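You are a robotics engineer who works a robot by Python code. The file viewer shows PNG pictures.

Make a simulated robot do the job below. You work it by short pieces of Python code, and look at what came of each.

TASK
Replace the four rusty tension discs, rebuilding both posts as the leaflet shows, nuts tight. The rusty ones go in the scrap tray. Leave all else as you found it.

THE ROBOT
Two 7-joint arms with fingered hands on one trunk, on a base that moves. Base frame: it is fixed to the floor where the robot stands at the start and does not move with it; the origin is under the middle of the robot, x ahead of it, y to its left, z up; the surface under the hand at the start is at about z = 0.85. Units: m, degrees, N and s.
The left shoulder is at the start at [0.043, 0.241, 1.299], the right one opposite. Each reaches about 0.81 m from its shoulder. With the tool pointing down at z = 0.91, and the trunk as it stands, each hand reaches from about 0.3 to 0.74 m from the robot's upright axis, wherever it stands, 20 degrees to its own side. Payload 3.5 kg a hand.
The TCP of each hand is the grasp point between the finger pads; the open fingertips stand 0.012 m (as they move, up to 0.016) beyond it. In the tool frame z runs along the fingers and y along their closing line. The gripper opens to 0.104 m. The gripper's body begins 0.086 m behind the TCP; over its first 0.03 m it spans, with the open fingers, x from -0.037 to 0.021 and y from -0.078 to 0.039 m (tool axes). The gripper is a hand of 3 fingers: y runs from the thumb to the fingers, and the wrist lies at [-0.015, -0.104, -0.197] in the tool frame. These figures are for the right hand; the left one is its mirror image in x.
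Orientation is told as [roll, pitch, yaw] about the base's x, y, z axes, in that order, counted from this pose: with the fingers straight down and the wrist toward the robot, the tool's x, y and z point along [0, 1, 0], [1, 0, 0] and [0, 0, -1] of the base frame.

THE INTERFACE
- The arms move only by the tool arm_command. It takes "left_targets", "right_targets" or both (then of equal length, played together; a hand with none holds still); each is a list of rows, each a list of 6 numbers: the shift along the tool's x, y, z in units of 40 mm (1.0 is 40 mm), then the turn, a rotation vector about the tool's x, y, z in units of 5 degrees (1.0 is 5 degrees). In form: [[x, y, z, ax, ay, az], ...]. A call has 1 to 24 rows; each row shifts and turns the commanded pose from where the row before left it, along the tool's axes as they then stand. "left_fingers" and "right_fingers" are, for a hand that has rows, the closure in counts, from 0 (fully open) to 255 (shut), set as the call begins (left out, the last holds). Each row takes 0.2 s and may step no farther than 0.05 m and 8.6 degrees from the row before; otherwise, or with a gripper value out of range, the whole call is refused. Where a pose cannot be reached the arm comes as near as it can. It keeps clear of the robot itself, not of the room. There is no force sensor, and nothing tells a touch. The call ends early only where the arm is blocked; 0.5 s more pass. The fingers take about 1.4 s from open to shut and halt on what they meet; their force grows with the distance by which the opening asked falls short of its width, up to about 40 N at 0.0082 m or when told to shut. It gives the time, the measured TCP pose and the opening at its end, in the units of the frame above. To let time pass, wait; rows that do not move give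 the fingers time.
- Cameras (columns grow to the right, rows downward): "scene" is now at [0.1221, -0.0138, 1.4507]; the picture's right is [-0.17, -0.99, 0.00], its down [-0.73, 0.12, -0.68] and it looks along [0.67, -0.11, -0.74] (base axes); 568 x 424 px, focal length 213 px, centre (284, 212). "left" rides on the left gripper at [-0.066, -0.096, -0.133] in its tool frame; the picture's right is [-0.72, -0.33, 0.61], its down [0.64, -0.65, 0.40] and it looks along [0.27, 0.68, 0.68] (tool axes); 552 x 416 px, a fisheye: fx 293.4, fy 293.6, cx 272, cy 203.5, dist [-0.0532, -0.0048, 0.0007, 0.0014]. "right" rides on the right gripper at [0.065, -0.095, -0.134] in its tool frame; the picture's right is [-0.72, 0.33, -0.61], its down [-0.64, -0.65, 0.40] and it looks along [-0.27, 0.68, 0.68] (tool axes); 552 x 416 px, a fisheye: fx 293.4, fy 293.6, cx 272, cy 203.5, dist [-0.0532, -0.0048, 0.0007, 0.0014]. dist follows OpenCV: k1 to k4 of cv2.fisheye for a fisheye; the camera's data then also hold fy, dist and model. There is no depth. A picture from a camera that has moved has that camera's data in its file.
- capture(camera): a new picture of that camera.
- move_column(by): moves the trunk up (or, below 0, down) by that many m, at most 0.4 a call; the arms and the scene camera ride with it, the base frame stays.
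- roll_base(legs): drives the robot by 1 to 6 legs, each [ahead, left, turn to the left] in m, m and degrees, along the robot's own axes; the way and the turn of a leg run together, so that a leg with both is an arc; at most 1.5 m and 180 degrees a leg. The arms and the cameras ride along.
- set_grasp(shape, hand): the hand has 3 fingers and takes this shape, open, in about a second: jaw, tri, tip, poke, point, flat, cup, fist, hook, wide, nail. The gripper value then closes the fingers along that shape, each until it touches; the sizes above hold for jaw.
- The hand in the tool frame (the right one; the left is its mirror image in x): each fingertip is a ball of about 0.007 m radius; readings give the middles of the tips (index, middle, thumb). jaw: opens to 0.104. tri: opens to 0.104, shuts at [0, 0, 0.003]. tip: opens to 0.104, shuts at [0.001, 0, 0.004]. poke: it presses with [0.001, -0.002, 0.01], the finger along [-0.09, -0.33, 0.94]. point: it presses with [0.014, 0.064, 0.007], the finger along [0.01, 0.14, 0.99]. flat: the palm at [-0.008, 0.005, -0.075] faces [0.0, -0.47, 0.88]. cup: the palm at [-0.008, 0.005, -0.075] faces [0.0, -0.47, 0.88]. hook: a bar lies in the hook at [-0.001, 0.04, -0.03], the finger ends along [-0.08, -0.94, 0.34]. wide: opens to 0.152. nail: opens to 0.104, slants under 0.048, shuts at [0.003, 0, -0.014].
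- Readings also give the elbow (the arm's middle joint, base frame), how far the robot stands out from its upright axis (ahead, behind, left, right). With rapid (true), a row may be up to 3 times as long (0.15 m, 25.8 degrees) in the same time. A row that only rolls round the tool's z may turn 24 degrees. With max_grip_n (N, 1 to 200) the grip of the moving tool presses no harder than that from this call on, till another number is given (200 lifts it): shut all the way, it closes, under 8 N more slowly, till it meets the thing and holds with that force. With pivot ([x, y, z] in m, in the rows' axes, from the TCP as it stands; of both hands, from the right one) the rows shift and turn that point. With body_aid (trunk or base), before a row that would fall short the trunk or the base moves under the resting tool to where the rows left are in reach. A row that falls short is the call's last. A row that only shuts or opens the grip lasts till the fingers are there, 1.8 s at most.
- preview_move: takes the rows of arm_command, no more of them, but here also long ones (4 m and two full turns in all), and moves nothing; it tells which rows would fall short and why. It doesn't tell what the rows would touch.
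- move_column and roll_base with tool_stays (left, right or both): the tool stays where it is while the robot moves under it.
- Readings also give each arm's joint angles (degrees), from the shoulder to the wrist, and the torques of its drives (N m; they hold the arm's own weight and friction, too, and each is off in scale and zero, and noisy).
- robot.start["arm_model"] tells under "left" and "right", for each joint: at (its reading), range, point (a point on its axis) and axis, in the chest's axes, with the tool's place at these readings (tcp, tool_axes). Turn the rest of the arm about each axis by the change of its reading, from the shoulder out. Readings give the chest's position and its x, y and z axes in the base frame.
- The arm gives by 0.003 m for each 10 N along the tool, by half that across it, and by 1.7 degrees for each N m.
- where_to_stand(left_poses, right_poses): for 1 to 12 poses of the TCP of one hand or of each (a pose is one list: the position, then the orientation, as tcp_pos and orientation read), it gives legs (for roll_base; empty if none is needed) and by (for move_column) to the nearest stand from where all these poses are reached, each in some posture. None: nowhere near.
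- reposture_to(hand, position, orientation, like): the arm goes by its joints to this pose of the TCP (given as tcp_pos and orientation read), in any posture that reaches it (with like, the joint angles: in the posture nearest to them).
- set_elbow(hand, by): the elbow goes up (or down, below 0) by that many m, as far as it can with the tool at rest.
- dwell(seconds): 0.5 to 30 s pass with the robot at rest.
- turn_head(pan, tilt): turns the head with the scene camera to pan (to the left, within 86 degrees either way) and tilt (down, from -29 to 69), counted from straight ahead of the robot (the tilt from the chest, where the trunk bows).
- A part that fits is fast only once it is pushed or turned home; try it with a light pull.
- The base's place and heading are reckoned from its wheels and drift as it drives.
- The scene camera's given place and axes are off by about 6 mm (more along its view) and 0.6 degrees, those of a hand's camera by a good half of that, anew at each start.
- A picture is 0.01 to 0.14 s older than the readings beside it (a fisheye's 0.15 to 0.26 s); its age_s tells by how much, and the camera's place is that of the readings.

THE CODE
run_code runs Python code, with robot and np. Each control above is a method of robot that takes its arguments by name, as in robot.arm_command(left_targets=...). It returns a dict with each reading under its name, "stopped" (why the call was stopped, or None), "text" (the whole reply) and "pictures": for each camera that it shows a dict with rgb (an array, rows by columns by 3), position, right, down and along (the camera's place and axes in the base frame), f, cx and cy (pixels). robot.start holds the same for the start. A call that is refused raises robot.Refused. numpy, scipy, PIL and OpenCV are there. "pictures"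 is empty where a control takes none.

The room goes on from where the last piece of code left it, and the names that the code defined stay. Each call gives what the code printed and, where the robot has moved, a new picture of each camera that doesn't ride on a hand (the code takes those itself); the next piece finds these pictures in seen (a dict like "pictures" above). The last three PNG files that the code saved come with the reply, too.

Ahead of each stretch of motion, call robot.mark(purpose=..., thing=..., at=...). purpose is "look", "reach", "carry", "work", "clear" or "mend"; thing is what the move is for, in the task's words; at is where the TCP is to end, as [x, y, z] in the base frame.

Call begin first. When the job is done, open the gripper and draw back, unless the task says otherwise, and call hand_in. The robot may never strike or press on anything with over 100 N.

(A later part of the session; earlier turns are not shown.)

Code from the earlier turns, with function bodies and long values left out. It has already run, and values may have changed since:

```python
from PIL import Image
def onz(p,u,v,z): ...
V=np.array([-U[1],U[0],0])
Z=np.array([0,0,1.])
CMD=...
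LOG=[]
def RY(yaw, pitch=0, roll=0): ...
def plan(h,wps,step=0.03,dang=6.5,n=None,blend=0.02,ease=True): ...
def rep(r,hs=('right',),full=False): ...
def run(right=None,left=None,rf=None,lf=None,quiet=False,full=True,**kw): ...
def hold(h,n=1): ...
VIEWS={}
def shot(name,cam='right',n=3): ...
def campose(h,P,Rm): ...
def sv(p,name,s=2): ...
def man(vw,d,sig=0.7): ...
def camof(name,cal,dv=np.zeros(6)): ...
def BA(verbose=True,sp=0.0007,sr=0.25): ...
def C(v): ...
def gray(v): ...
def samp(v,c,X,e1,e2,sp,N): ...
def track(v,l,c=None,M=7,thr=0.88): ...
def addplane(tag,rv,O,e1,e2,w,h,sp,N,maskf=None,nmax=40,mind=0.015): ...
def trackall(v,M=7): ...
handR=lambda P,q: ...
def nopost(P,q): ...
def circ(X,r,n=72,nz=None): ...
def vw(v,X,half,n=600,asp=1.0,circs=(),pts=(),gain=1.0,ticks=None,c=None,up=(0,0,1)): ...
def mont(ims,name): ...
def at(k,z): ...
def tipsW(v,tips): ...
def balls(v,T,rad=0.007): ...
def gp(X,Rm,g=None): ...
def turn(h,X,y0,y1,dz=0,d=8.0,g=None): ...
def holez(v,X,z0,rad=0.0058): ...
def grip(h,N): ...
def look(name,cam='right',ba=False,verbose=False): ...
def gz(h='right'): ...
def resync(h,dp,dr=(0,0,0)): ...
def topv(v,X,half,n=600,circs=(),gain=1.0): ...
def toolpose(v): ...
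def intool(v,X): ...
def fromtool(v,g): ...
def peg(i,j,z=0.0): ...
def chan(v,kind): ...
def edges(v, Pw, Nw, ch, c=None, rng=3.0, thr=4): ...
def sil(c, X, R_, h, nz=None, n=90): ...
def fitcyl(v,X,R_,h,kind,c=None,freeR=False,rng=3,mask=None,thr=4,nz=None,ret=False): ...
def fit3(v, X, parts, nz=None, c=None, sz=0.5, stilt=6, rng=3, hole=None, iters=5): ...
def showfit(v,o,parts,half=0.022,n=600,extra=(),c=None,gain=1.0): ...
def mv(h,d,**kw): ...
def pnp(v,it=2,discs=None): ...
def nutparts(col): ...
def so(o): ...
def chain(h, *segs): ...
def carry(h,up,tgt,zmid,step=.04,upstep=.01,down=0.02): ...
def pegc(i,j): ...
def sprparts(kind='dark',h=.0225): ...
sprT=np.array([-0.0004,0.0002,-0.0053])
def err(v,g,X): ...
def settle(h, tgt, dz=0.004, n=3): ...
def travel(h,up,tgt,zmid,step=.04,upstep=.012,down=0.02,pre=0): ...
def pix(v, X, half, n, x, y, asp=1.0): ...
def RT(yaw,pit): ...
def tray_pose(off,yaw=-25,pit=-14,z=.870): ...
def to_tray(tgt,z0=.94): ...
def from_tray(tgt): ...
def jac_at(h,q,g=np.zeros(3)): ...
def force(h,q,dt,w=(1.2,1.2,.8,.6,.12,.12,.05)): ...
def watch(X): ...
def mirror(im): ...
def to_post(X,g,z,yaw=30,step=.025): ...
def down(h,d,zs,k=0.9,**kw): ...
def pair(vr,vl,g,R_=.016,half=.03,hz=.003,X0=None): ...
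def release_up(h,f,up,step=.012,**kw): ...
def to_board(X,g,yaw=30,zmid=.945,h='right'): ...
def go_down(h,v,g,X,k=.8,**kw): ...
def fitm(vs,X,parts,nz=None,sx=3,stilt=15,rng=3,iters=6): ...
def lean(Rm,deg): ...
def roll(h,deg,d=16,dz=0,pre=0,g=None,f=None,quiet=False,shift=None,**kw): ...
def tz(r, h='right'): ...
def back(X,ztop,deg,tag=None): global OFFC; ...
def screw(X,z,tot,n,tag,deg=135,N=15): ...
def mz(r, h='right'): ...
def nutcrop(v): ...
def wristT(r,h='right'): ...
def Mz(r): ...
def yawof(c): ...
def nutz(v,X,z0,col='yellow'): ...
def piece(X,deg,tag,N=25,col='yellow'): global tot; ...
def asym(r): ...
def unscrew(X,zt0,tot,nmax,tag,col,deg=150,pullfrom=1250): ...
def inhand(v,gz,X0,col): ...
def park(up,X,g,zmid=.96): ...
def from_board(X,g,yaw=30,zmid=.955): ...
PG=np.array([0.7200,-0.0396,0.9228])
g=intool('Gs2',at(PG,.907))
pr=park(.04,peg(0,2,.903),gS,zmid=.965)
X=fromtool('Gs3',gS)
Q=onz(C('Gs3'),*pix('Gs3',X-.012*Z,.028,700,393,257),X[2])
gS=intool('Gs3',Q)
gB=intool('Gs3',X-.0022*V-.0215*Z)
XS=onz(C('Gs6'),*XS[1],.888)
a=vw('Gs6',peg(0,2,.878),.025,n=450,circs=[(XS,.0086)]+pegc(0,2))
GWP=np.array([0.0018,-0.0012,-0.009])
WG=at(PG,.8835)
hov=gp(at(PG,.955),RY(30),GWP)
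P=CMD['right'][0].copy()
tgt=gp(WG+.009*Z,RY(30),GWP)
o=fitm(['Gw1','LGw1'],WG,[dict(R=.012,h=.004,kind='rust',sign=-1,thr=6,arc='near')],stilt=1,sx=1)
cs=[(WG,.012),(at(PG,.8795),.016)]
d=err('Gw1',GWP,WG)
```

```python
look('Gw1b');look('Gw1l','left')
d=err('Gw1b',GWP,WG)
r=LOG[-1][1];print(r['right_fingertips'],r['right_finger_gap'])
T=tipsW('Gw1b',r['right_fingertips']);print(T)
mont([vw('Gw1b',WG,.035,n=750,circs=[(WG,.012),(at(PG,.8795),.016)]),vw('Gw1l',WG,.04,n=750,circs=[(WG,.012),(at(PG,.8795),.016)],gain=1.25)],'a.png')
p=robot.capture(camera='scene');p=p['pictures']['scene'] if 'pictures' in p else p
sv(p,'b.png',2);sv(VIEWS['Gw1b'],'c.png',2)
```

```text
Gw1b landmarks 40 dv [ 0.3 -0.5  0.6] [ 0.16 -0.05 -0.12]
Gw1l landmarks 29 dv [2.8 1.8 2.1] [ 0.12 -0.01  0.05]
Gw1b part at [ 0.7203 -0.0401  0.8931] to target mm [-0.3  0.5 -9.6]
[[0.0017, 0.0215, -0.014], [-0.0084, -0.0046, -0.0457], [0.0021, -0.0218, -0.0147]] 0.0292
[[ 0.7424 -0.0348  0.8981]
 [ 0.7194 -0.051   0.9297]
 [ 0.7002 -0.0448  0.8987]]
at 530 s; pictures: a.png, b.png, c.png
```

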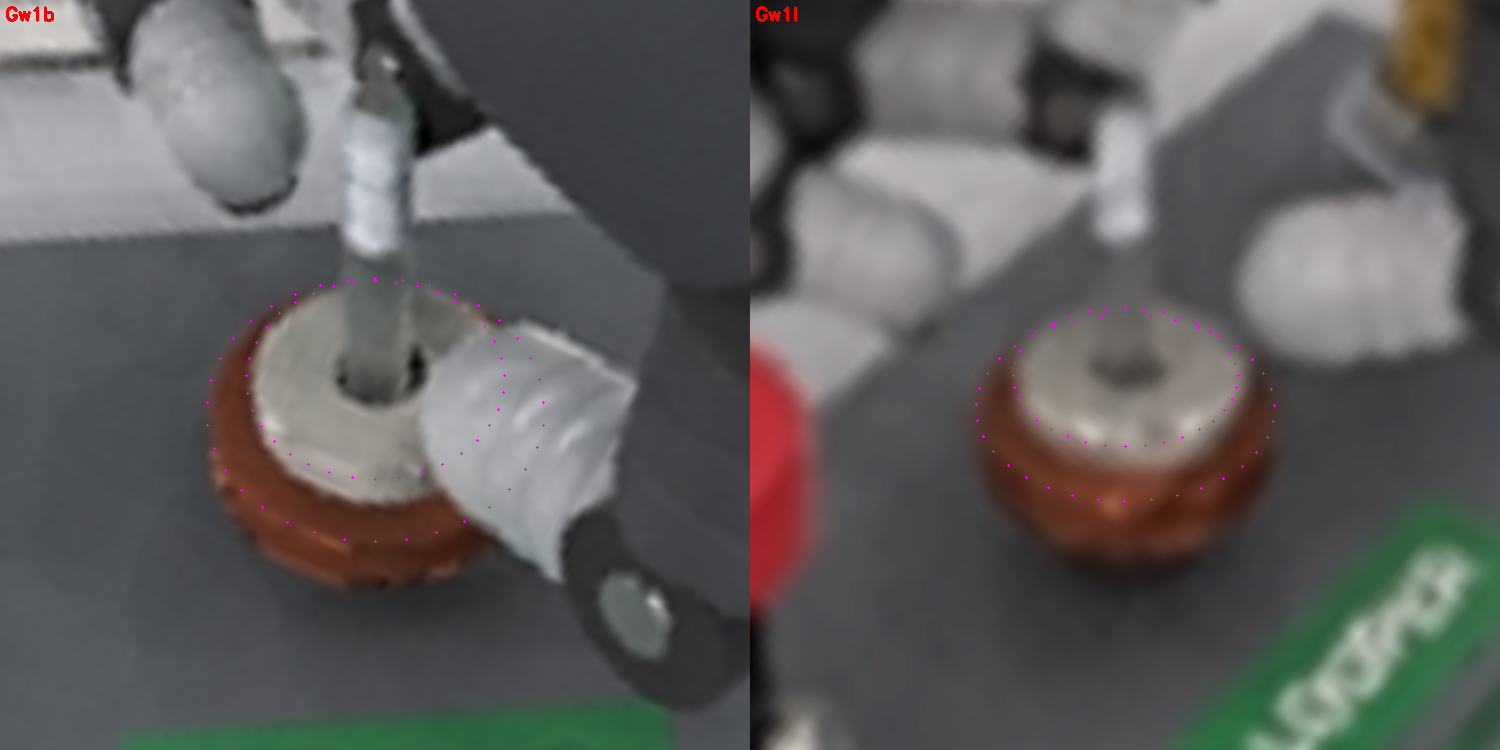

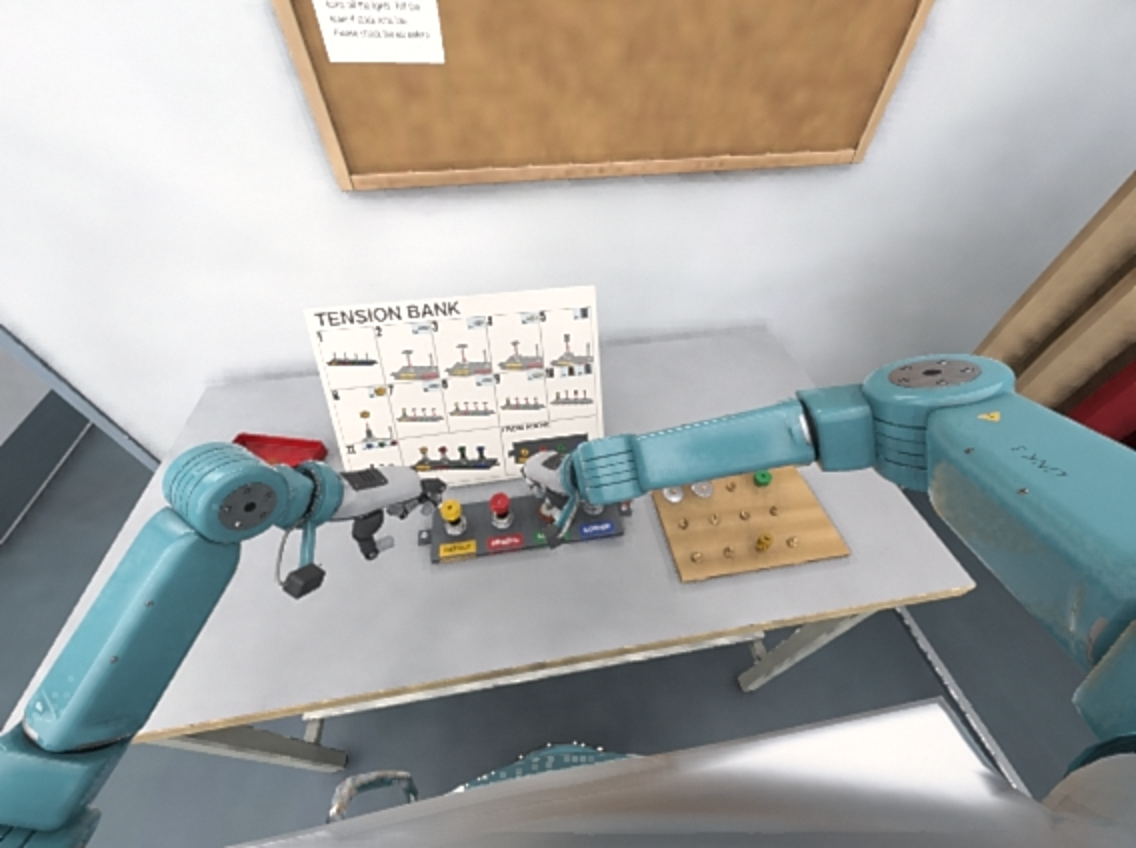

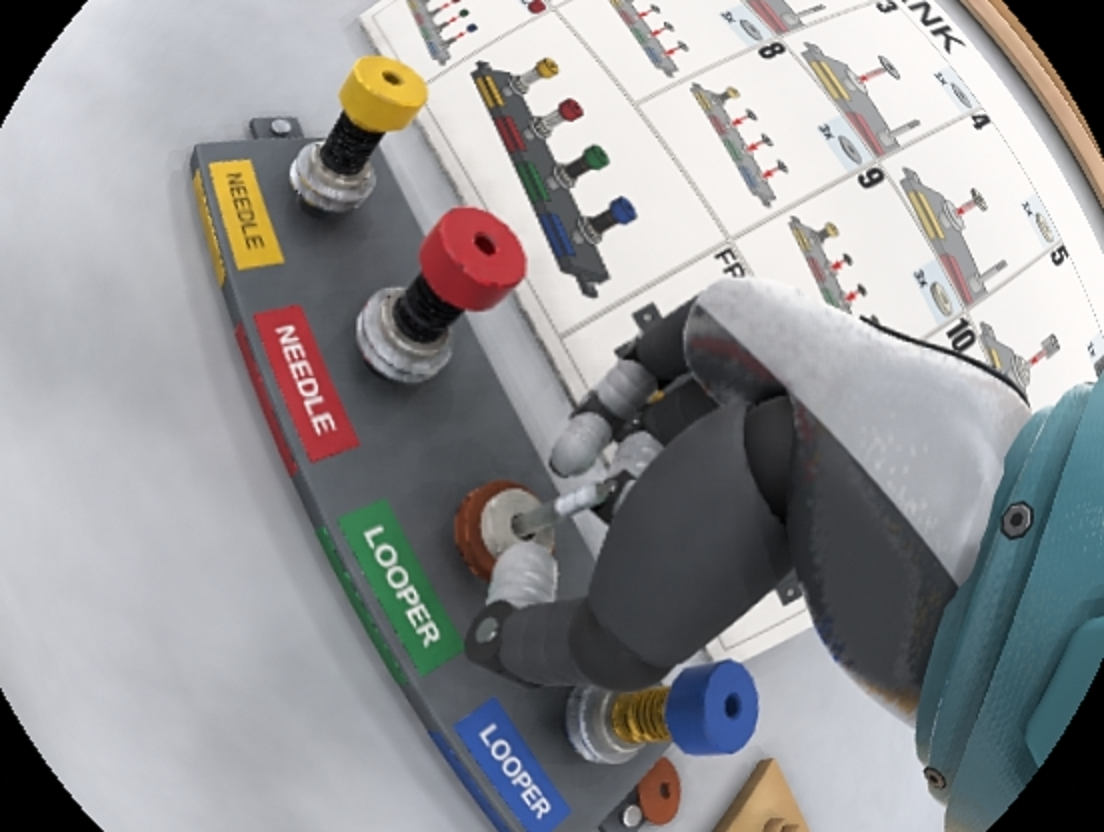

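```python
robot.mark(purpose='reach',thing='washer of the green post',at=[float(x) for x in gp(WG,RY(30),GWP)[0]])
WGf=np.array([.7197,-.0398,.8835])
r=go_down('right','Gw1b',GWP,WGf,rf=196)
look('Gw2');look('Gw2l','left')
d=err('Gw2',GWP,WGf)
T=tipsW('Gw2',r['right_fingertips']);print(T)
mont([vw('Gw2',WG,.03,n=750,circs=[(WG,.012),(at(PG,.8795),.016)]),vw('Gw2l',WG,.03,n=750,circs=[(WG,.012),(at(PG,.8795),.016)],gain=1.25)],'a.png')
```

```text
Gw1b part at [ 0.7203 -0.0401  0.8931] to target mm [-0.6  0.3 -9.6]
right t 531.6 tcp [0.7212, -0.0416, 0.8774] err mm [ 0.1 -0.8  3.5] deg [ 0.  -0.1 -0.1] gap 0.0248 stopped None
  tips [[0.0017, 0.0206, -0.0127], [-0.0084, -0.0046, -0.0457], [0.0017, -0.0193, -0.0167]] 
  q [71.9, 27.0, -106.3, 98.2, 27.8, -48.5, 69.9] tq [9.59, 0.31, 1.68, 1.04, 0.21, -0.02, 0.0] chest [0.313, 0.1173, 1.3016]
Gw2 landmarks 40 dv [ 1.  -0.1  2.5] [ 0.22 -0.15 -0.08]
Gw2l landmarks 29 dv [2.4 1.9 2.2] [ 0.11 -0.05  0.05]
Gw2 part at [ 0.7204 -0.0395  0.8855] to target mm [-0.7 -0.3 -2. ]
[[ 0.7416 -0.0343  0.8893]
 [ 0.7195 -0.0503  0.9221]
 [ 0.7029 -0.0439  0.8931]]
at 532 s; pictures: scene, a.png
```

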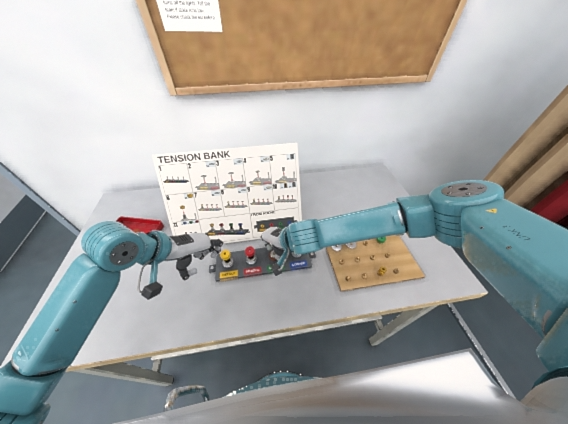

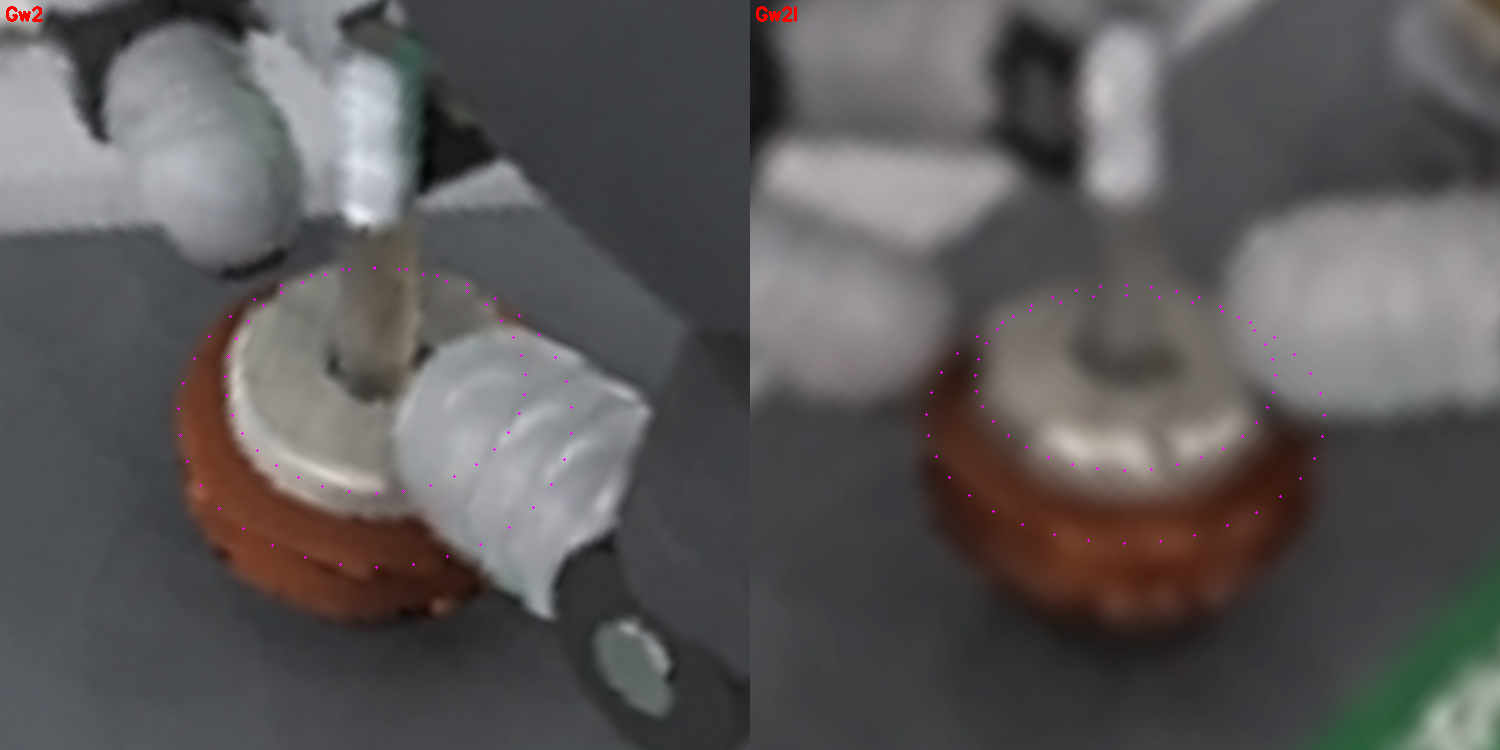

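```python
seenT=set()
for i,(c,r_) in enumerate(LOG):
    t=r_['right_fingertips']
    if t[1][2]<-.04 and t[1][1]<0:
        print(i,r_['t'],r_['right_finger_gap'],t[0],t[2],'ez',round((r_['right_tcp_pos'][2]-c['right'][0][2])*1e3,1),'z',r_['right_tcp_pos'][2],r_['right_joint torques'])
```

```text
63 170.3 0.0942 [-0.0001, 0.0556, 0.0032] [-0.0001, -0.0603, 0.001] ez 0.5 z 0.9255 [6.29, 3.5, 2.72, 2.32, -0.13, 0.21, 0.06]
64 175.7 0.0948 [-0.0001, 0.0556, 0.0032] [-0.0001, -0.0603, 0.001] ez 0.5 z 0.9255 [6.42, 3.46, 2.88, 2.4, -0.11, 0.23, 0.1]
65 184.0 0.0434 [0.0016, 0.0277, -0.0145] [0.0014, -0.0288, -0.0154] ez 1.4 z 0.8749 [6.54, 4.79, 2.66, 2.45, -0.09, 0.22, 0.04]
66 186.8 0.0434 [0.0016, 0.0277, -0.0145] [0.0014, -0.0288, -0.0154] ez 1.3 z 0.8617 [6.66, 4.26, 2.45, 2.7, -0.14, 0.17, 0.03]
67 188.4 0.0252 [0.0021, 0.019, -0.013] [0.0022, -0.0223, -0.0137] ez 1.7 z 0.8621 [6.59, 4.68, 2.13, 2.76, -0.01, 0.09, 0.08]
68 189.1 0.0248 [0.0021, 0.019, -0.013] [0.0022, -0.0223, -0.0137] ez -0.4 z 0.866 [7.41, 4.05, 3.46, 3.47, -0.14, 0.64, 0.13]
69 194.3 0.0247 [0.0021, 0.019, -0.013] [0.0022, -0.0223, -0.0137] ez -0.2 z 0.921 [12.35, -2.3, 4.24, 1.78, -0.24, 0.21, 0.06]
70 195.8 0.0248 [0.0021, 0.019, -0.013] [0.0023, -0.0235, -0.0144] ez -0.6 z 0.9066 [12.22, -2.18, 3.7, 1.66, -0.42, 0.25, 0.09]
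71 197.7 0.0249 [0.0021, 0.019, -0.013] [0.0022, -0.0222, -0.0146] ez 0.6 z 0.8693 [11.88, -2.63, 3.44, 2.3, -0.37, 0.21, 0.1]
72 200.3 0.0433 [0.0016, 0.0286, -0.0126] [0.0006, -0.0297, -0.0156] ez 0.5 z 0.9242 [12.65, -1.21, 4.23, 2.45, -0.2, 0.06, 0.04]
73 204.1 0.0433 [0.0016, 0.0286, -0.0126] [0.0006, -0.0297, -0.0156] ez -0.3 z 0.8737 [5.24, 4.56, 3.09, 1.8, -0.11, 0.2, 0.14]
74 205.3 0.0433 [0.0016, 0.0286, -0.0126] [0.0006, -0.0297, -0.0156] ez 1.3 z 0.865 [5.56, 4.61, 2.75, 2.03, -0.14, 0.31, 0.12]
75 205.7 0.0433 [0.0016, 0.0286, -0.0126] [0.0006, -0.0297, -0.0156] ez 0.7 z 0.863 [5.56, 4.64, 3.03, 1.9, -0.09, 0.27, 0.15]
76 207.3 0.0243 [0.0023, 0.019, -0.0132] [0.0018, -0.0221, -0.0138] ez 1.1 z 0.8634 [6.11, 5.19, 2.07, 2.05, 0.03, 0.13, 0.04]
77 208.0 0.0235 [0.0018, 0.0189, -0.0119] [0.0018, -0.0221, -0.0138] ez -0.3 z 0.868 [6.23, 5.5, 2.29, 2.46, 0.13, 0.16, 0.04]
78 213.1 0.0234 [0.0018, 0.0189, -0.0119] [0.0018, -0.0221, -0.0138] ez -0.5 z 0.9247 [11.93, -1.46, 3.6, 2.46, -0.39, 0.23, 0.13]
79 213.8 0.0234 [0.0018, 0.0189, -0.0119] [0.0018, -0.0221, -0.0138] ez -0.9 z 0.9218 [11.92, -2.46, 3.79, 2.04, -0.36, 0.2, 0.06]
80 215.3 0.0234 [0.0018, 0.0189, -0.0119] [0.0018, -0.0221, -0.0138] ez 0.3 z 0.907 [11.94, -2.4, 3.88, 2.11, -0.35, 0.19, 0.14]
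81 217.0 0.0234 [0.0018, 0.0189, -0.0119] [0.0018, -0.0221, -0.0138] ez 1.0 z 0.8759 [11.78, -2.07, 3.64, 2.62, -0.33, 0.25, 0.09]
82 219.6 0.0426 [0.001, 0.0282, -0.0142] [0.001, -0.0302, -0.014] ez -0.4 z 0.9245 [12.52, -1.67, 4.04, 1.96, -0.22, 0.16, 0.02]
83 222.7 0.0359 [0.0024, 0.0252, -0.0139] [0.0012, -0.0245, -0.0151] ez 0.5 z 0.8758 [9.81, 1.38, 3.37, 3.04, -0.47, 0.03, 0.1]
84 224.0 0.0359 [0.0024, 0.0252, -0.0139] [0.0012, -0.0245, -0.0151] ez 0.2 z 0.8556 [9.7, 0.6, 3.31, 2.75, -0.46, -0.03, 0.1]
85 224.8 0.0354 [0.0024, 0.0252, -0.0139] [0.0012, -0.0245, -0.0151] ez 1.3 z 0.855 [8.6, 0.75, 2.56, 2.31, -0.17, 0.14, 0.06]
86 226.3 0.0191 [0.003, 0.0167, -0.0148] [0.0022, -0.0177, -0.015] ez 1.5 z 0.8552 [8.86, 1.36, 2.11, 2.39, -0.03, -0.08, 0.01]
87 227.3 0.0182 [0.0017, 0.0164, -0.0129] [0.0022, -0.0177, -0.015] ez 0.6 z 0.8633 [10.35, 1.21, 3.3, 2.77, -0.33, -0.11, 0.01]
88 234.6 0.0175 [0.0026, 0.0158, -0.0148] [0.0022, -0.0182, -0.0147] ez -1.6 z 0.9184 [12.15, -0.97, 3.96, 2.53, -0.23, 0.19, 0.08]
89 236.0 0.0175 [0.0026, 0.0158, -0.0148] [0.0035, -0.018, -0.0146] ez 1.0 z 0.907 [11.82, -1.83, 3.82, 2.31, -0.25, 0.29, 0.06]
90 237.7 0.018 [0.0036, 0.0152, -0.0147] [0.0035, -0.018, -0.0146] ez 0.0 z 0.878 [11.09, -1.82, 3.16, 2.1, -0.16, 0.12, 0.12]
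91 240.4 0.0395 [0.0016, 0.0267, -0.0144] [0.0017, -0.0286, -0.0149] ez -1.2 z 0.9248 [12.21, -1.43, 4.02, 1.97, -0.13, 0.33, 0.02]
92 243.8 0.0395 [0.0016, 0.0267, -0.0144] [0.0017, -0.0286, -0.0149] ez -1.0 z 0.934 [4.09, 4.45, 3.73, 1.11, 0.08, 0.34, 0.11]
203 530.3 0.0292 [0.0017, 0.0215, -0.014] [0.0021, -0.0218, -0.0147] ez 0.7 z 0.8842 [11.61, -0.17, 3.7, 1.37, -0.31, 0.22, 0.07]
204 531.6 0.0248 [0.0017, 0.0206, -0.0127] [0.0017, -0.0193, -0.0167] ez 3.5 z 0.8774 [9.59, 0.31, 1.68, 1.04, 0.21, -0.02, 0.0]
at 532 s; pictures: none, as the robot has not moved
```

```python
P,Rm=CMD['right'];P=P.copy();s=-.0024*Rm[:,1]
robot.mark(purpose='reach',thing='washer of the green post',at=[float(x) for x in P+s])
r=run(right=[(P+.004*Z+.2*s,Rm),(P+.0045*Z+s,Rm),(P+.002*Z+s,Rm),(P+s+.0002*Z,Rm)])
look('Gw3');look('Gw3l','left')
d=err('Gw3',GWP,WGf)
T=tipsW('Gw3',r['right_fingertips']);print(T)
mont([vw('Gw3',WG,.03,n=750,circs=[(WG,.012),(at(PG,.8795),.016)]),vw('Gw3l',WG,.03,n=750,circs=[(WG,.012),(at(PG,.8795),.016)],gain=1.25)],'a.png')
```

```text
right t 532.5 tcp [0.72, -0.042, 0.8757] err mm [ 1.2 -0.6  1.6] deg [ 0.   0.  -0.1] gap 0.0248 stopped None
  tips [[0.0017, 0.0206, -0.0127], [-0.0084, -0.0046, -0.0457], [0.003, -0.0202, -0.0139]] 
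  q [71.5, 27.3, -106.2, 98.7, 27.3, -48.8, 70.0] tq [10.95, 1.02, 3.84, 2.1, -0.19, -0.03, 0.1] chest [0.3136, 0.1172, 1.3015]
Gw3 landmarks 40 dv [ 0.9 -0.6  2.8] [ 0.16 -0.06 -0.14]
Gw3l landmarks 29 dv [2.6 1.7 2.1] [ 0.12 -0.07  0.09]
Gw3 part at [ 0.7181 -0.0406  0.886 ] to target mm [ 1.6  0.8 -2.5]
[[ 0.7393 -0.0355  0.8897]
 [ 0.7172 -0.0514  0.9226]
 [ 0.6994 -0.044   0.8908]]
at 533 s; pictures: scene, a.png
```

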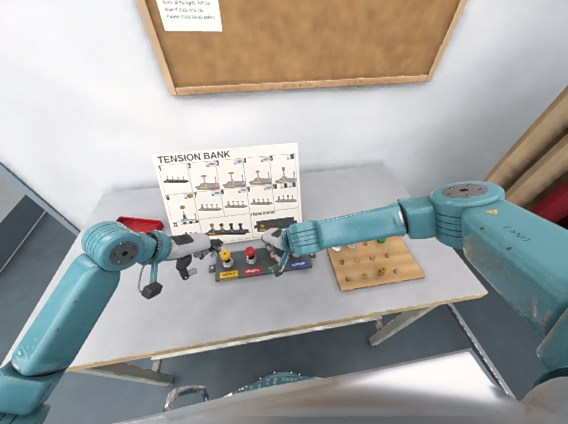

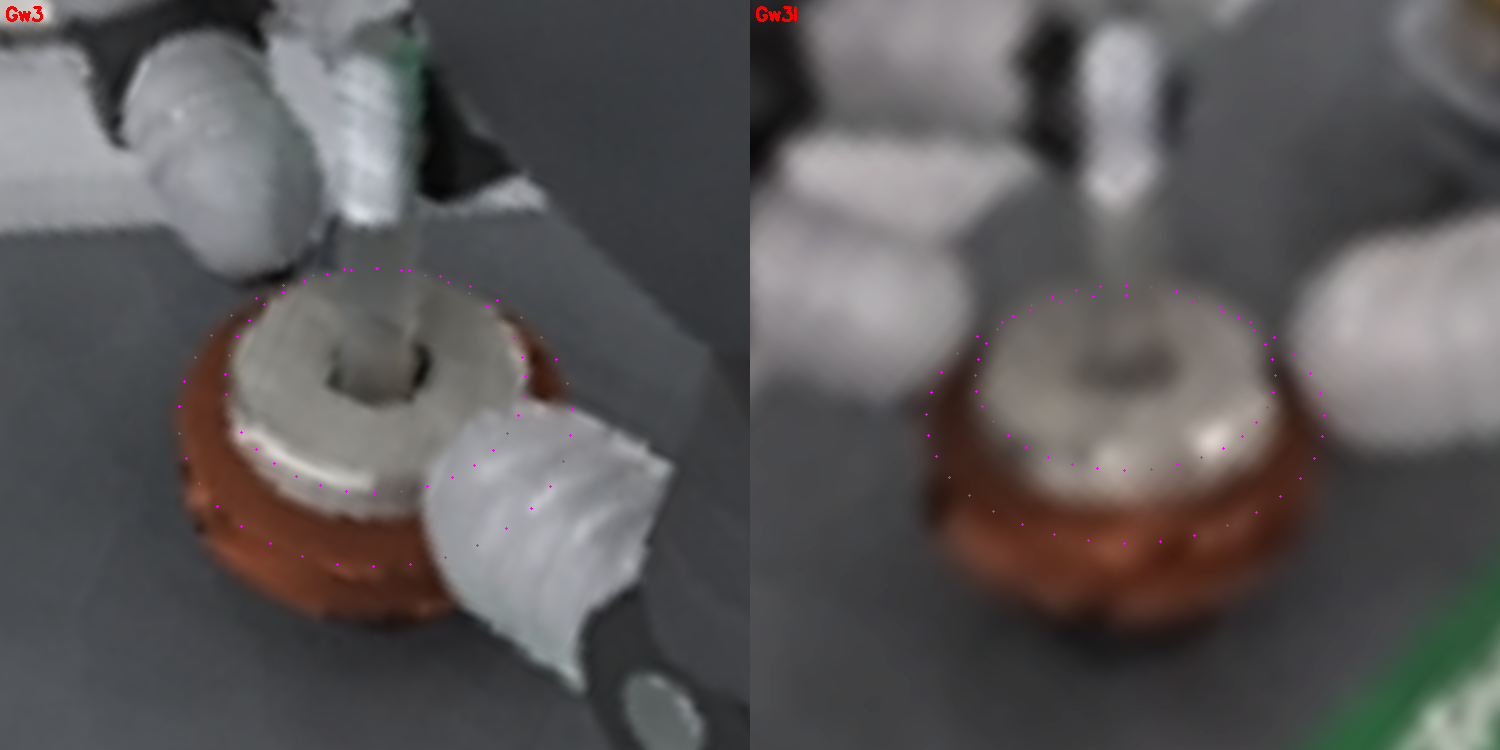

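```python
P,Rm=CMD['right'];P=P.copy()
r=run(right=[(P-.0015*Z,Rm),(P-.0024*Z,Rm)])
look('Gw4');look('Gw4l','left')
d=err('Gw4',GWP,WGf)
T=tipsW('Gw4',r['right_fingertips']);print(T)
mont([vw('Gw4',WG,.03,n=750,circs=[(WG,.012),(at(PG,.8795),.016)]),vw('Gw4l',WG,.03,n=750,circs=[(WG,.012),(at(PG,.8795),.016)],gain=1.25)],'a.png')
```

```text
right t 533.1 tcp [0.7197, -0.0419, 0.8752] err mm [ 0.9 -0.5  3.5] deg [ 0.1 -0.2 -0.1] gap 0.025 stopped None
  tips [[0.0021, 0.0199, -0.0138], [-0.0084, -0.0046, -0.0457], [0.0038, -0.0211, -0.0154]] 
  q [71.3, 27.4, -106.1, 98.6, 27.0, -48.6, 70.1] tq [10.07, 1.16, 2.66, 1.29, -0.11, -0.14, 0.0] chest [0.3132, 0.1174, 1.3016]
Gw4 landmarks 40 dv [0.8 0.1 2.5] [ 0.21 -0.16 -0.1 ]
Gw4l landmarks 28 dv [2.5 1.8 2.3] [ 0.12 -0.06  0.06]
Gw4 part at [ 0.7179 -0.0399  0.8833] to target mm [1.8 0.1 0.2]
[[ 0.7383 -0.0345  0.8882]
 [ 0.717  -0.0507  0.9199]
 [ 0.6981 -0.0427  0.8896]]
at 533 s; pictures: scene, a.png
```

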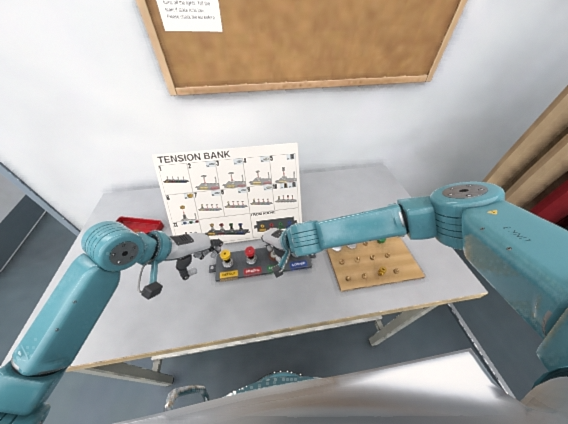

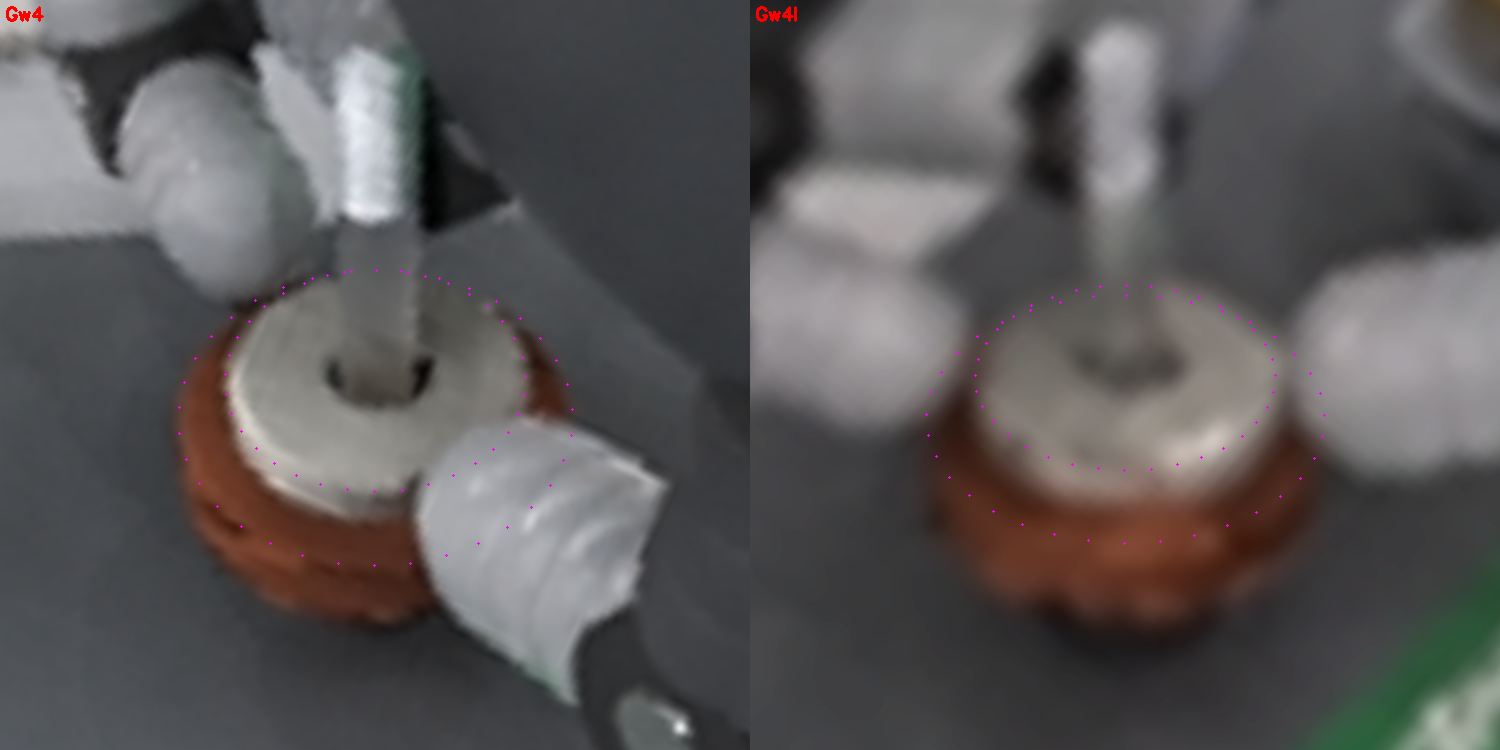

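```python
r=grip('right',3);rep(r,['right'],True)
look('Gw5');look('Gw5l','left')
d=err('Gw5',GWP,WGf);print(intool('Gw5',WGf))
mont([vw('Gw5',WG,.03,n=750,circs=[(WG,.012),(at(PG,.8795),.016)]),vw('Gw5l',WG,.03,n=750,circs=[(WG,.012),(at(PG,.8795),.016)],gain=1.25)],'a.png')
```

```text
right t 533.8 tcp [0.7198, -0.0442, 0.8737] err mm [ 1.  -2.8  2. ] deg [ 0.  -0.1 -0.2] gap 0.0239 stopped None
  tips [[0.0011, 0.0199, -0.0147], [-0.0094, -0.0038, -0.0508], [0.0032, -0.019, -0.016]] 
  q [71.2, 27.3, -106.2, 98.5, 27.0, -48.6, 70.0] tq [10.45, 0.55, 2.24, 1.33, 0.12, -0.18, 0.0] chest [0.3135, 0.1173, 1.3015]
Gw5 landmarks 40 dv [ 1.  -0.6  1.7] [ 0.22 -0.15 -0.09]
Gw5l landmarks 29 dv [2.7 1.8 2. ] [ 0.12 -0.03  0.08]
Gw5 part at [ 0.7181 -0.0405  0.8825] to target mm [1.6 0.7 1. ]
[ 0.0021  0.0005 -0.01  ]
at 534 s; pictures: scene, a.png
```

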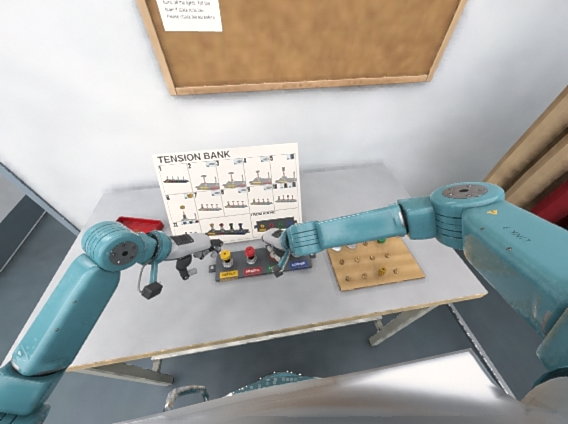

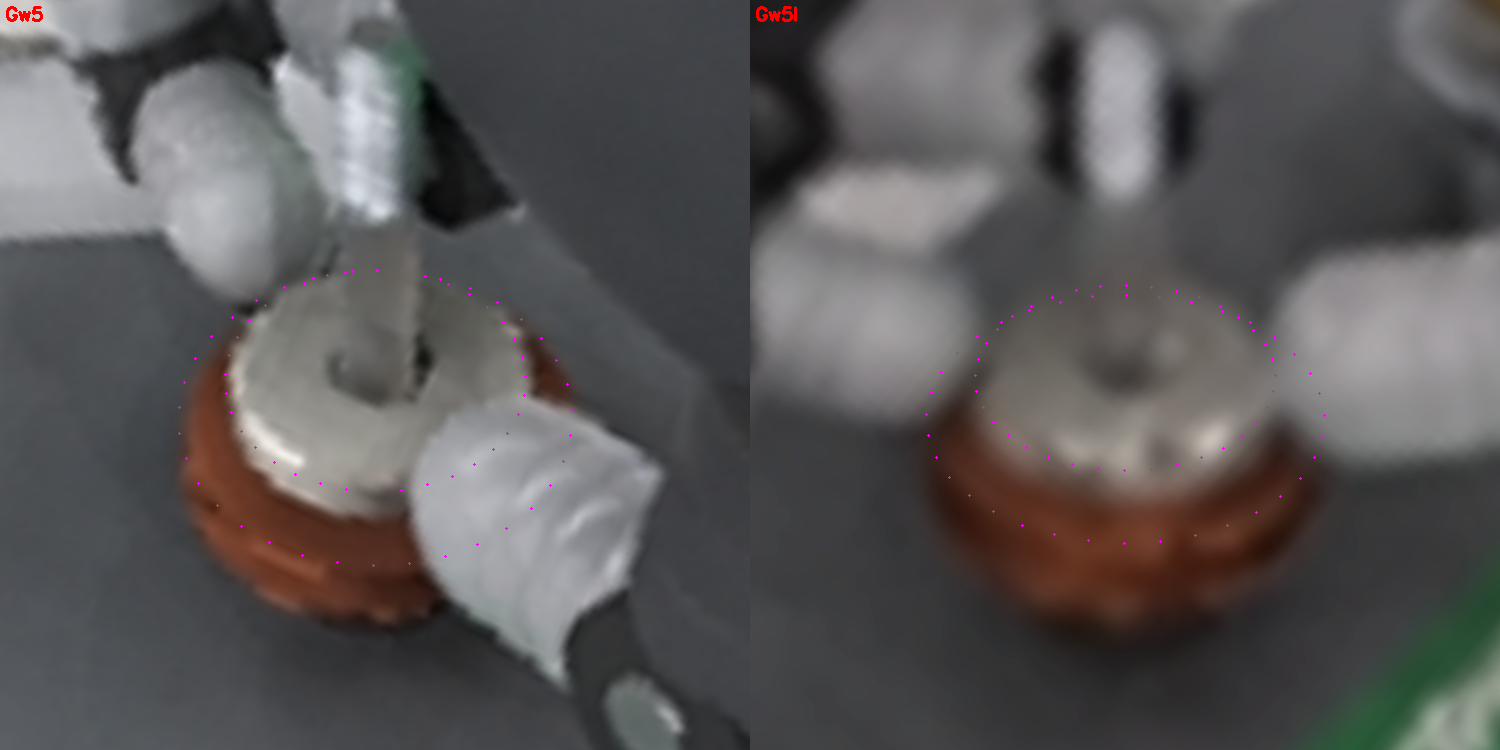

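```python
P,Rm=CMD['right'];P=P.copy()
robot.mark(purpose='carry',thing='washer of the green post',at=[float(x) for x in P+.0025*Z])
r=run(right=[(P+.001*Z,Rm),(P+.002*Z,Rm),(P+.0025*Z,Rm),(P+.0025*Z,Rm)],max_grip_n=3)
look('Gw6');look('Gw6l','left')
d=err('Gw6',GWP,WGf);print(intool('Gw6',WGf))
mont([vw('Gw6',WG,.03,n=750,circs=[(WG,.012),(at(PG,.8795),.016)]),vw('Gw6l',WG,.03,n=750,circs=[(WG,.012),(at(PG,.8795),.016)],gain=1.25)],'a.png')
```

```text
right t 535.1 tcp [0.7196, -0.0433, 0.8749] err mm [ 0.8 -1.9  0.7] deg [ 0.   0.  -0.2] gap 0.0202 stopped None
  tips [[0.0028, 0.0164, -0.0139], [-0.0092, -0.0037, -0.053], [0.0019, -0.0183, -0.0148]] 
  q [71.4, 27.4, -106.1, 98.7, 27.3, -48.8, 69.9] tq [12.06, 0.27, 3.62, 1.8, -0.18, 0.1, 0.09] chest [0.3134, 0.1172, 1.3015]
Gw6 landmarks 40 dv [ 0.5 -0.9  0.3] [ 0.15 -0.04 -0.13]
Gw6l landmarks 29 dv [2.7 1.7 2.1] [ 0.12 -0.04  0.07]
Gw6 part at [ 0.7177 -0.0409  0.8835] to target mm [2.  1.1 0. ]
[ 0.0024  0.001  -0.009 ]
at 535 s; pictures: scene, a.png
```

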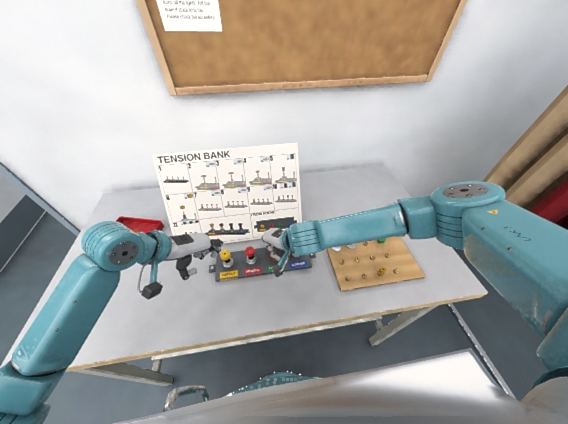

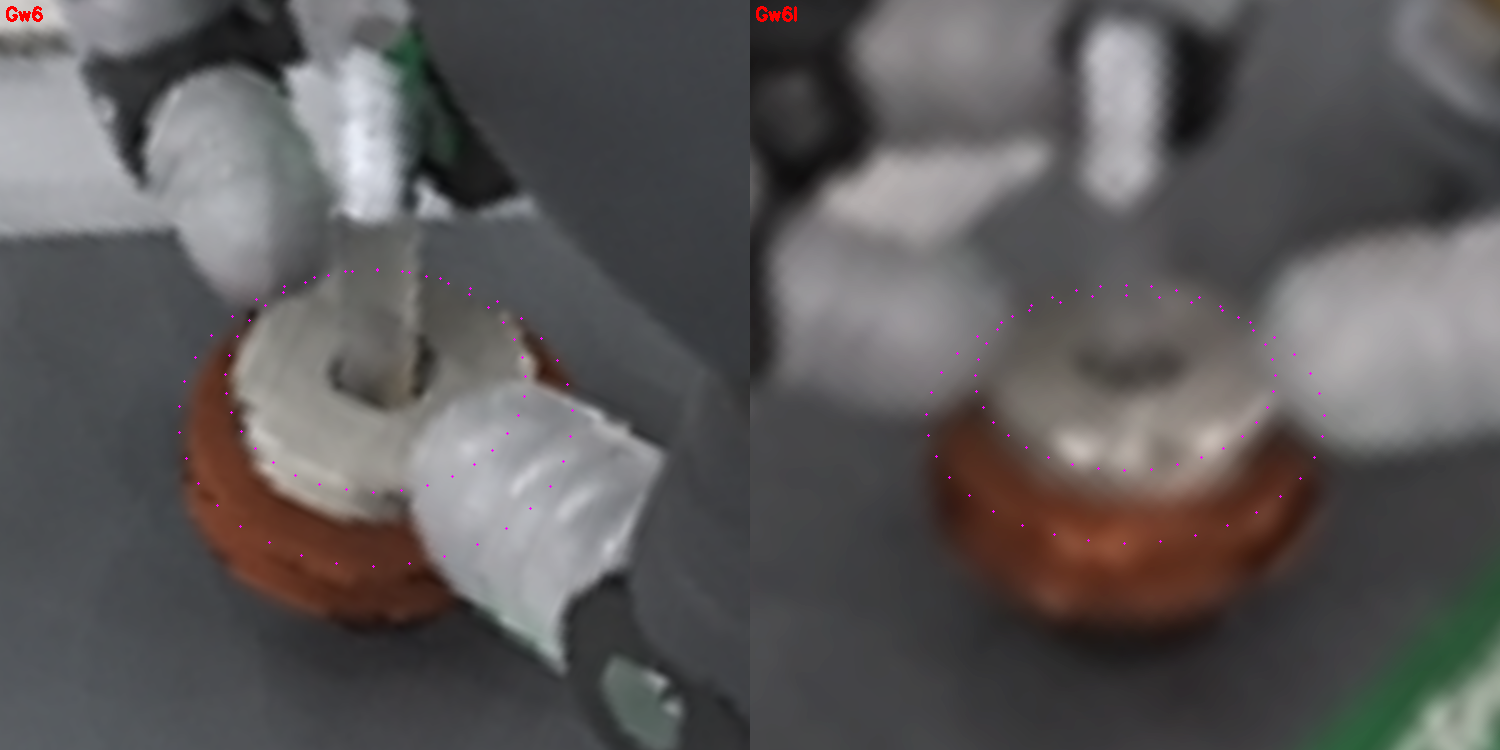

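```python
P,Rm=CMD['right'];P=P.copy();s=.0011*Rm[:,1]+.0003*Rm[:,0]
XW=peg(0,0,.870)
robot.mark(purpose='carry',thing='washer of the green post',at=[float(x) for x in gp(XW,RY(30),GWP)[0]])
r=run(right=[(P+.002*Z+.6*s,Rm),(P+.005*Z+s,Rm),(P+.009*Z+s,Rm)],max_grip_n=3)
look('Gw7');look('Gw7l','left')
d=err('Gw7',GWP,WGf);print(intool('Gw7',at(PG,.8925)))
X=at(PG,.8925)
mont([vw('Gw7',X,.03,n=750,circs=[(X,.012),(at(PG,.8795),.016)]),vw('Gw7l',X,.03,n=750,circs=[(X,.012),(at(PG,.8795),.016)],gain=1.25)],'a.png')
```

```text
right t 536.2 tcp [0.7181, -0.0422, 0.883] err mm [-1.7 -1.4 -0.2] deg [ 0.  -0.1 -0.1] gap 0.0185 stopped None
  tips [[0.0027, 0.0162, -0.0127], [-0.0092, -0.0037, -0.053], [0.0019, -0.0183, -0.0148]] 
  q [72.3, 27.8, -105.8, 100.1, 28.2, -49.7, 69.6] tq [11.06, 0.8, 3.82, 1.99, -0.34, -0.01, 0.09] chest [0.3135, 0.1172, 1.3015]
Gw7 landmarks 42 dv [-0.5 -0.9 -0.2] [ 0.2  -0.06 -0.07]
Gw7l landmarks 29 dv [2.8 1.8 2.1] [ 0.12 -0.02  0.06]
Gw7 part at [ 0.7177 -0.0403  0.8921] to target mm [ 2.   0.5 -8.6]
[ 0.0019  0.0012 -0.0094]
at 536 s; pictures: scene, a.png
```

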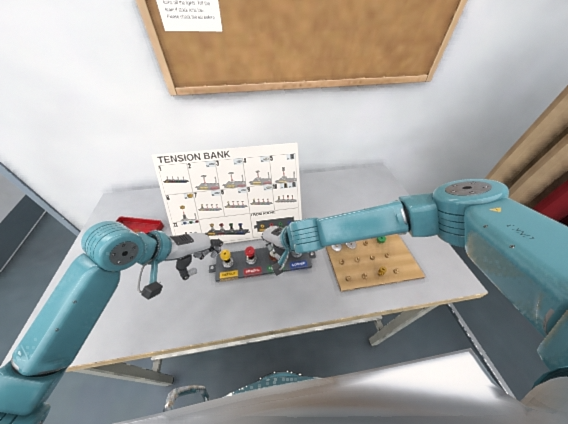

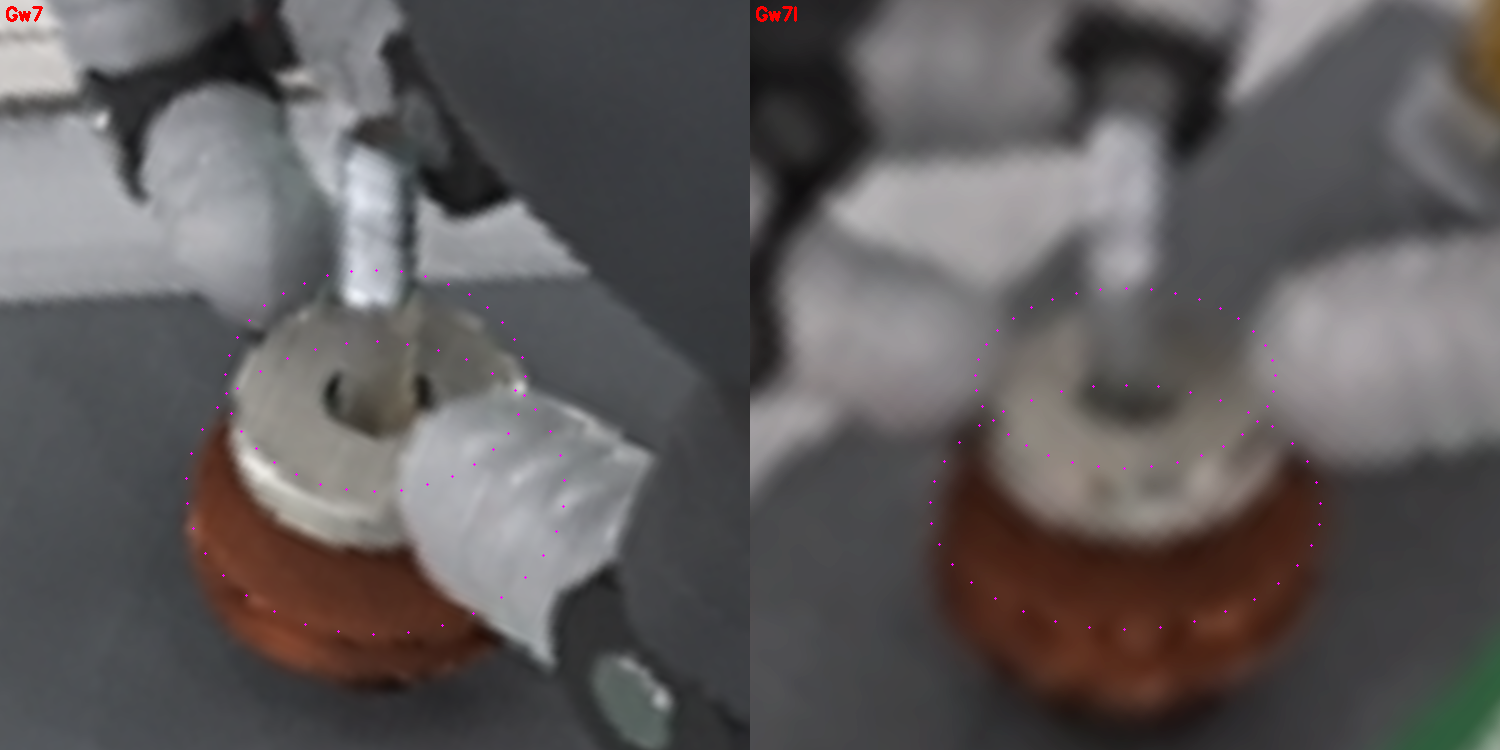

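```python
print([k for k in VIEWS if VIEWS[k]['cam']=='right'][:140])
```

```text
['R1', 'R2', 'R3', 'R4', 'R5', 'R6', 'R7', 'R8', 'R9', 'Ry525', 'Ry660', 'Ry795', 'Ry930', 'Ry1065', 'Ry1200', 'Ry1335', 'Ry1470', 'Rn1', 'Rn2', 'Rn3', 'Rs1', 'Rs2', 'Rs3', 'Rs4', 'Rs5', 'Rs6', 'Rw1', 'Rw2', 'Rw3', 'Rw4', 'Rd0', 'Rd0b', 'Rd0c', 'Rd1', 'Rd2', 'Rd3', 'Rd4', 'Rd5', 'Rd6', 'Rd7', 'Rd8', 'Re1', 'Re2', 'Re3', 'Re4', 'Re5', 'Re6', 'Re7', 'Re8', 'Rw6', 'Rw7', 'Rw8', 'Rw9', 'Rw10', 'Rw11', 'Rw12', 'Rw13', 'Rw14', 'Rw15', 'Rw16', 'Rs7', 'Rs8', 'Rs9', 'Rs10', 'Rs11', 'Rs12', 'Rn4', 'Rn5', 'Rn6', 'Rn7', 'Rn8', 'Ty135o', 'Ty270', 'Ty270o', 'Ty405', 'Ty405o', 'Ty540', 'Ty540o', 'Ty675', 'Ty675o', 'Ty810', 'Ty810o', 'Ty945', 'Ty945o', 'Ty1080', 'Ty1080o', 'Ty1215', 'Ty1215o', 'Ty1350', 'Ty1350o', 'Tg', 'Ty1395', 'Ty1440', 'Ty1485', 'Ty1485o', 'Ty1530', 'Ty1575', 'Ty1620', 'Ty1620o', 'Ty1650', 'Ty1680', 'Ty1710', 'Tz0', 'Ty1740', 'Tz1', 'Ty1760', 'G0', 'G1', 'G2', 'G3', 'Ug150o', 'Ug300', 'Ug300o', 'Ug450', 'Ug450o', 'Ug600', 'Ug600o', 'Ug750', 'Ug750o', 'Ug900', 'Ug900o', 'Ug1050', 'Ug1050o', 'Ug1200', 'Ug1200o', 'Ug1350', 'Ug1350o', 'Ug1500', 'Ug1500o', 'Ug1650', 'Gn1', 'Gn2', 'Gs1', 'Gs2', 'Gs3', 'Gs4', 'Gs5', 'Gs6', 'Gw1', 'Gw1b']
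at 536 s; pictures: none, as the robot has not moved
```

```python
def toolview(v,g=GWP,R_=.012,half=.03,n=380):
    P,Rm=toolpose(v);X=P+Rm@g
    return vw(v,X,half,n=n,circs=[(X,R_,-Rm[:,2])],up=tuple(-Rm[:,2]))
a=[toolview(v) for v in ['Rw10','Rw11','Rw12','Rw13']];b=[toolview(v) for v in ['Rw14','Rw15','Gw6','Gw7']]
Image.fromarray(np.vstack([np.hstack(a),np.hstack(b)])).save('a.png')
```

```text
at 536 s; pictures: a.png
```

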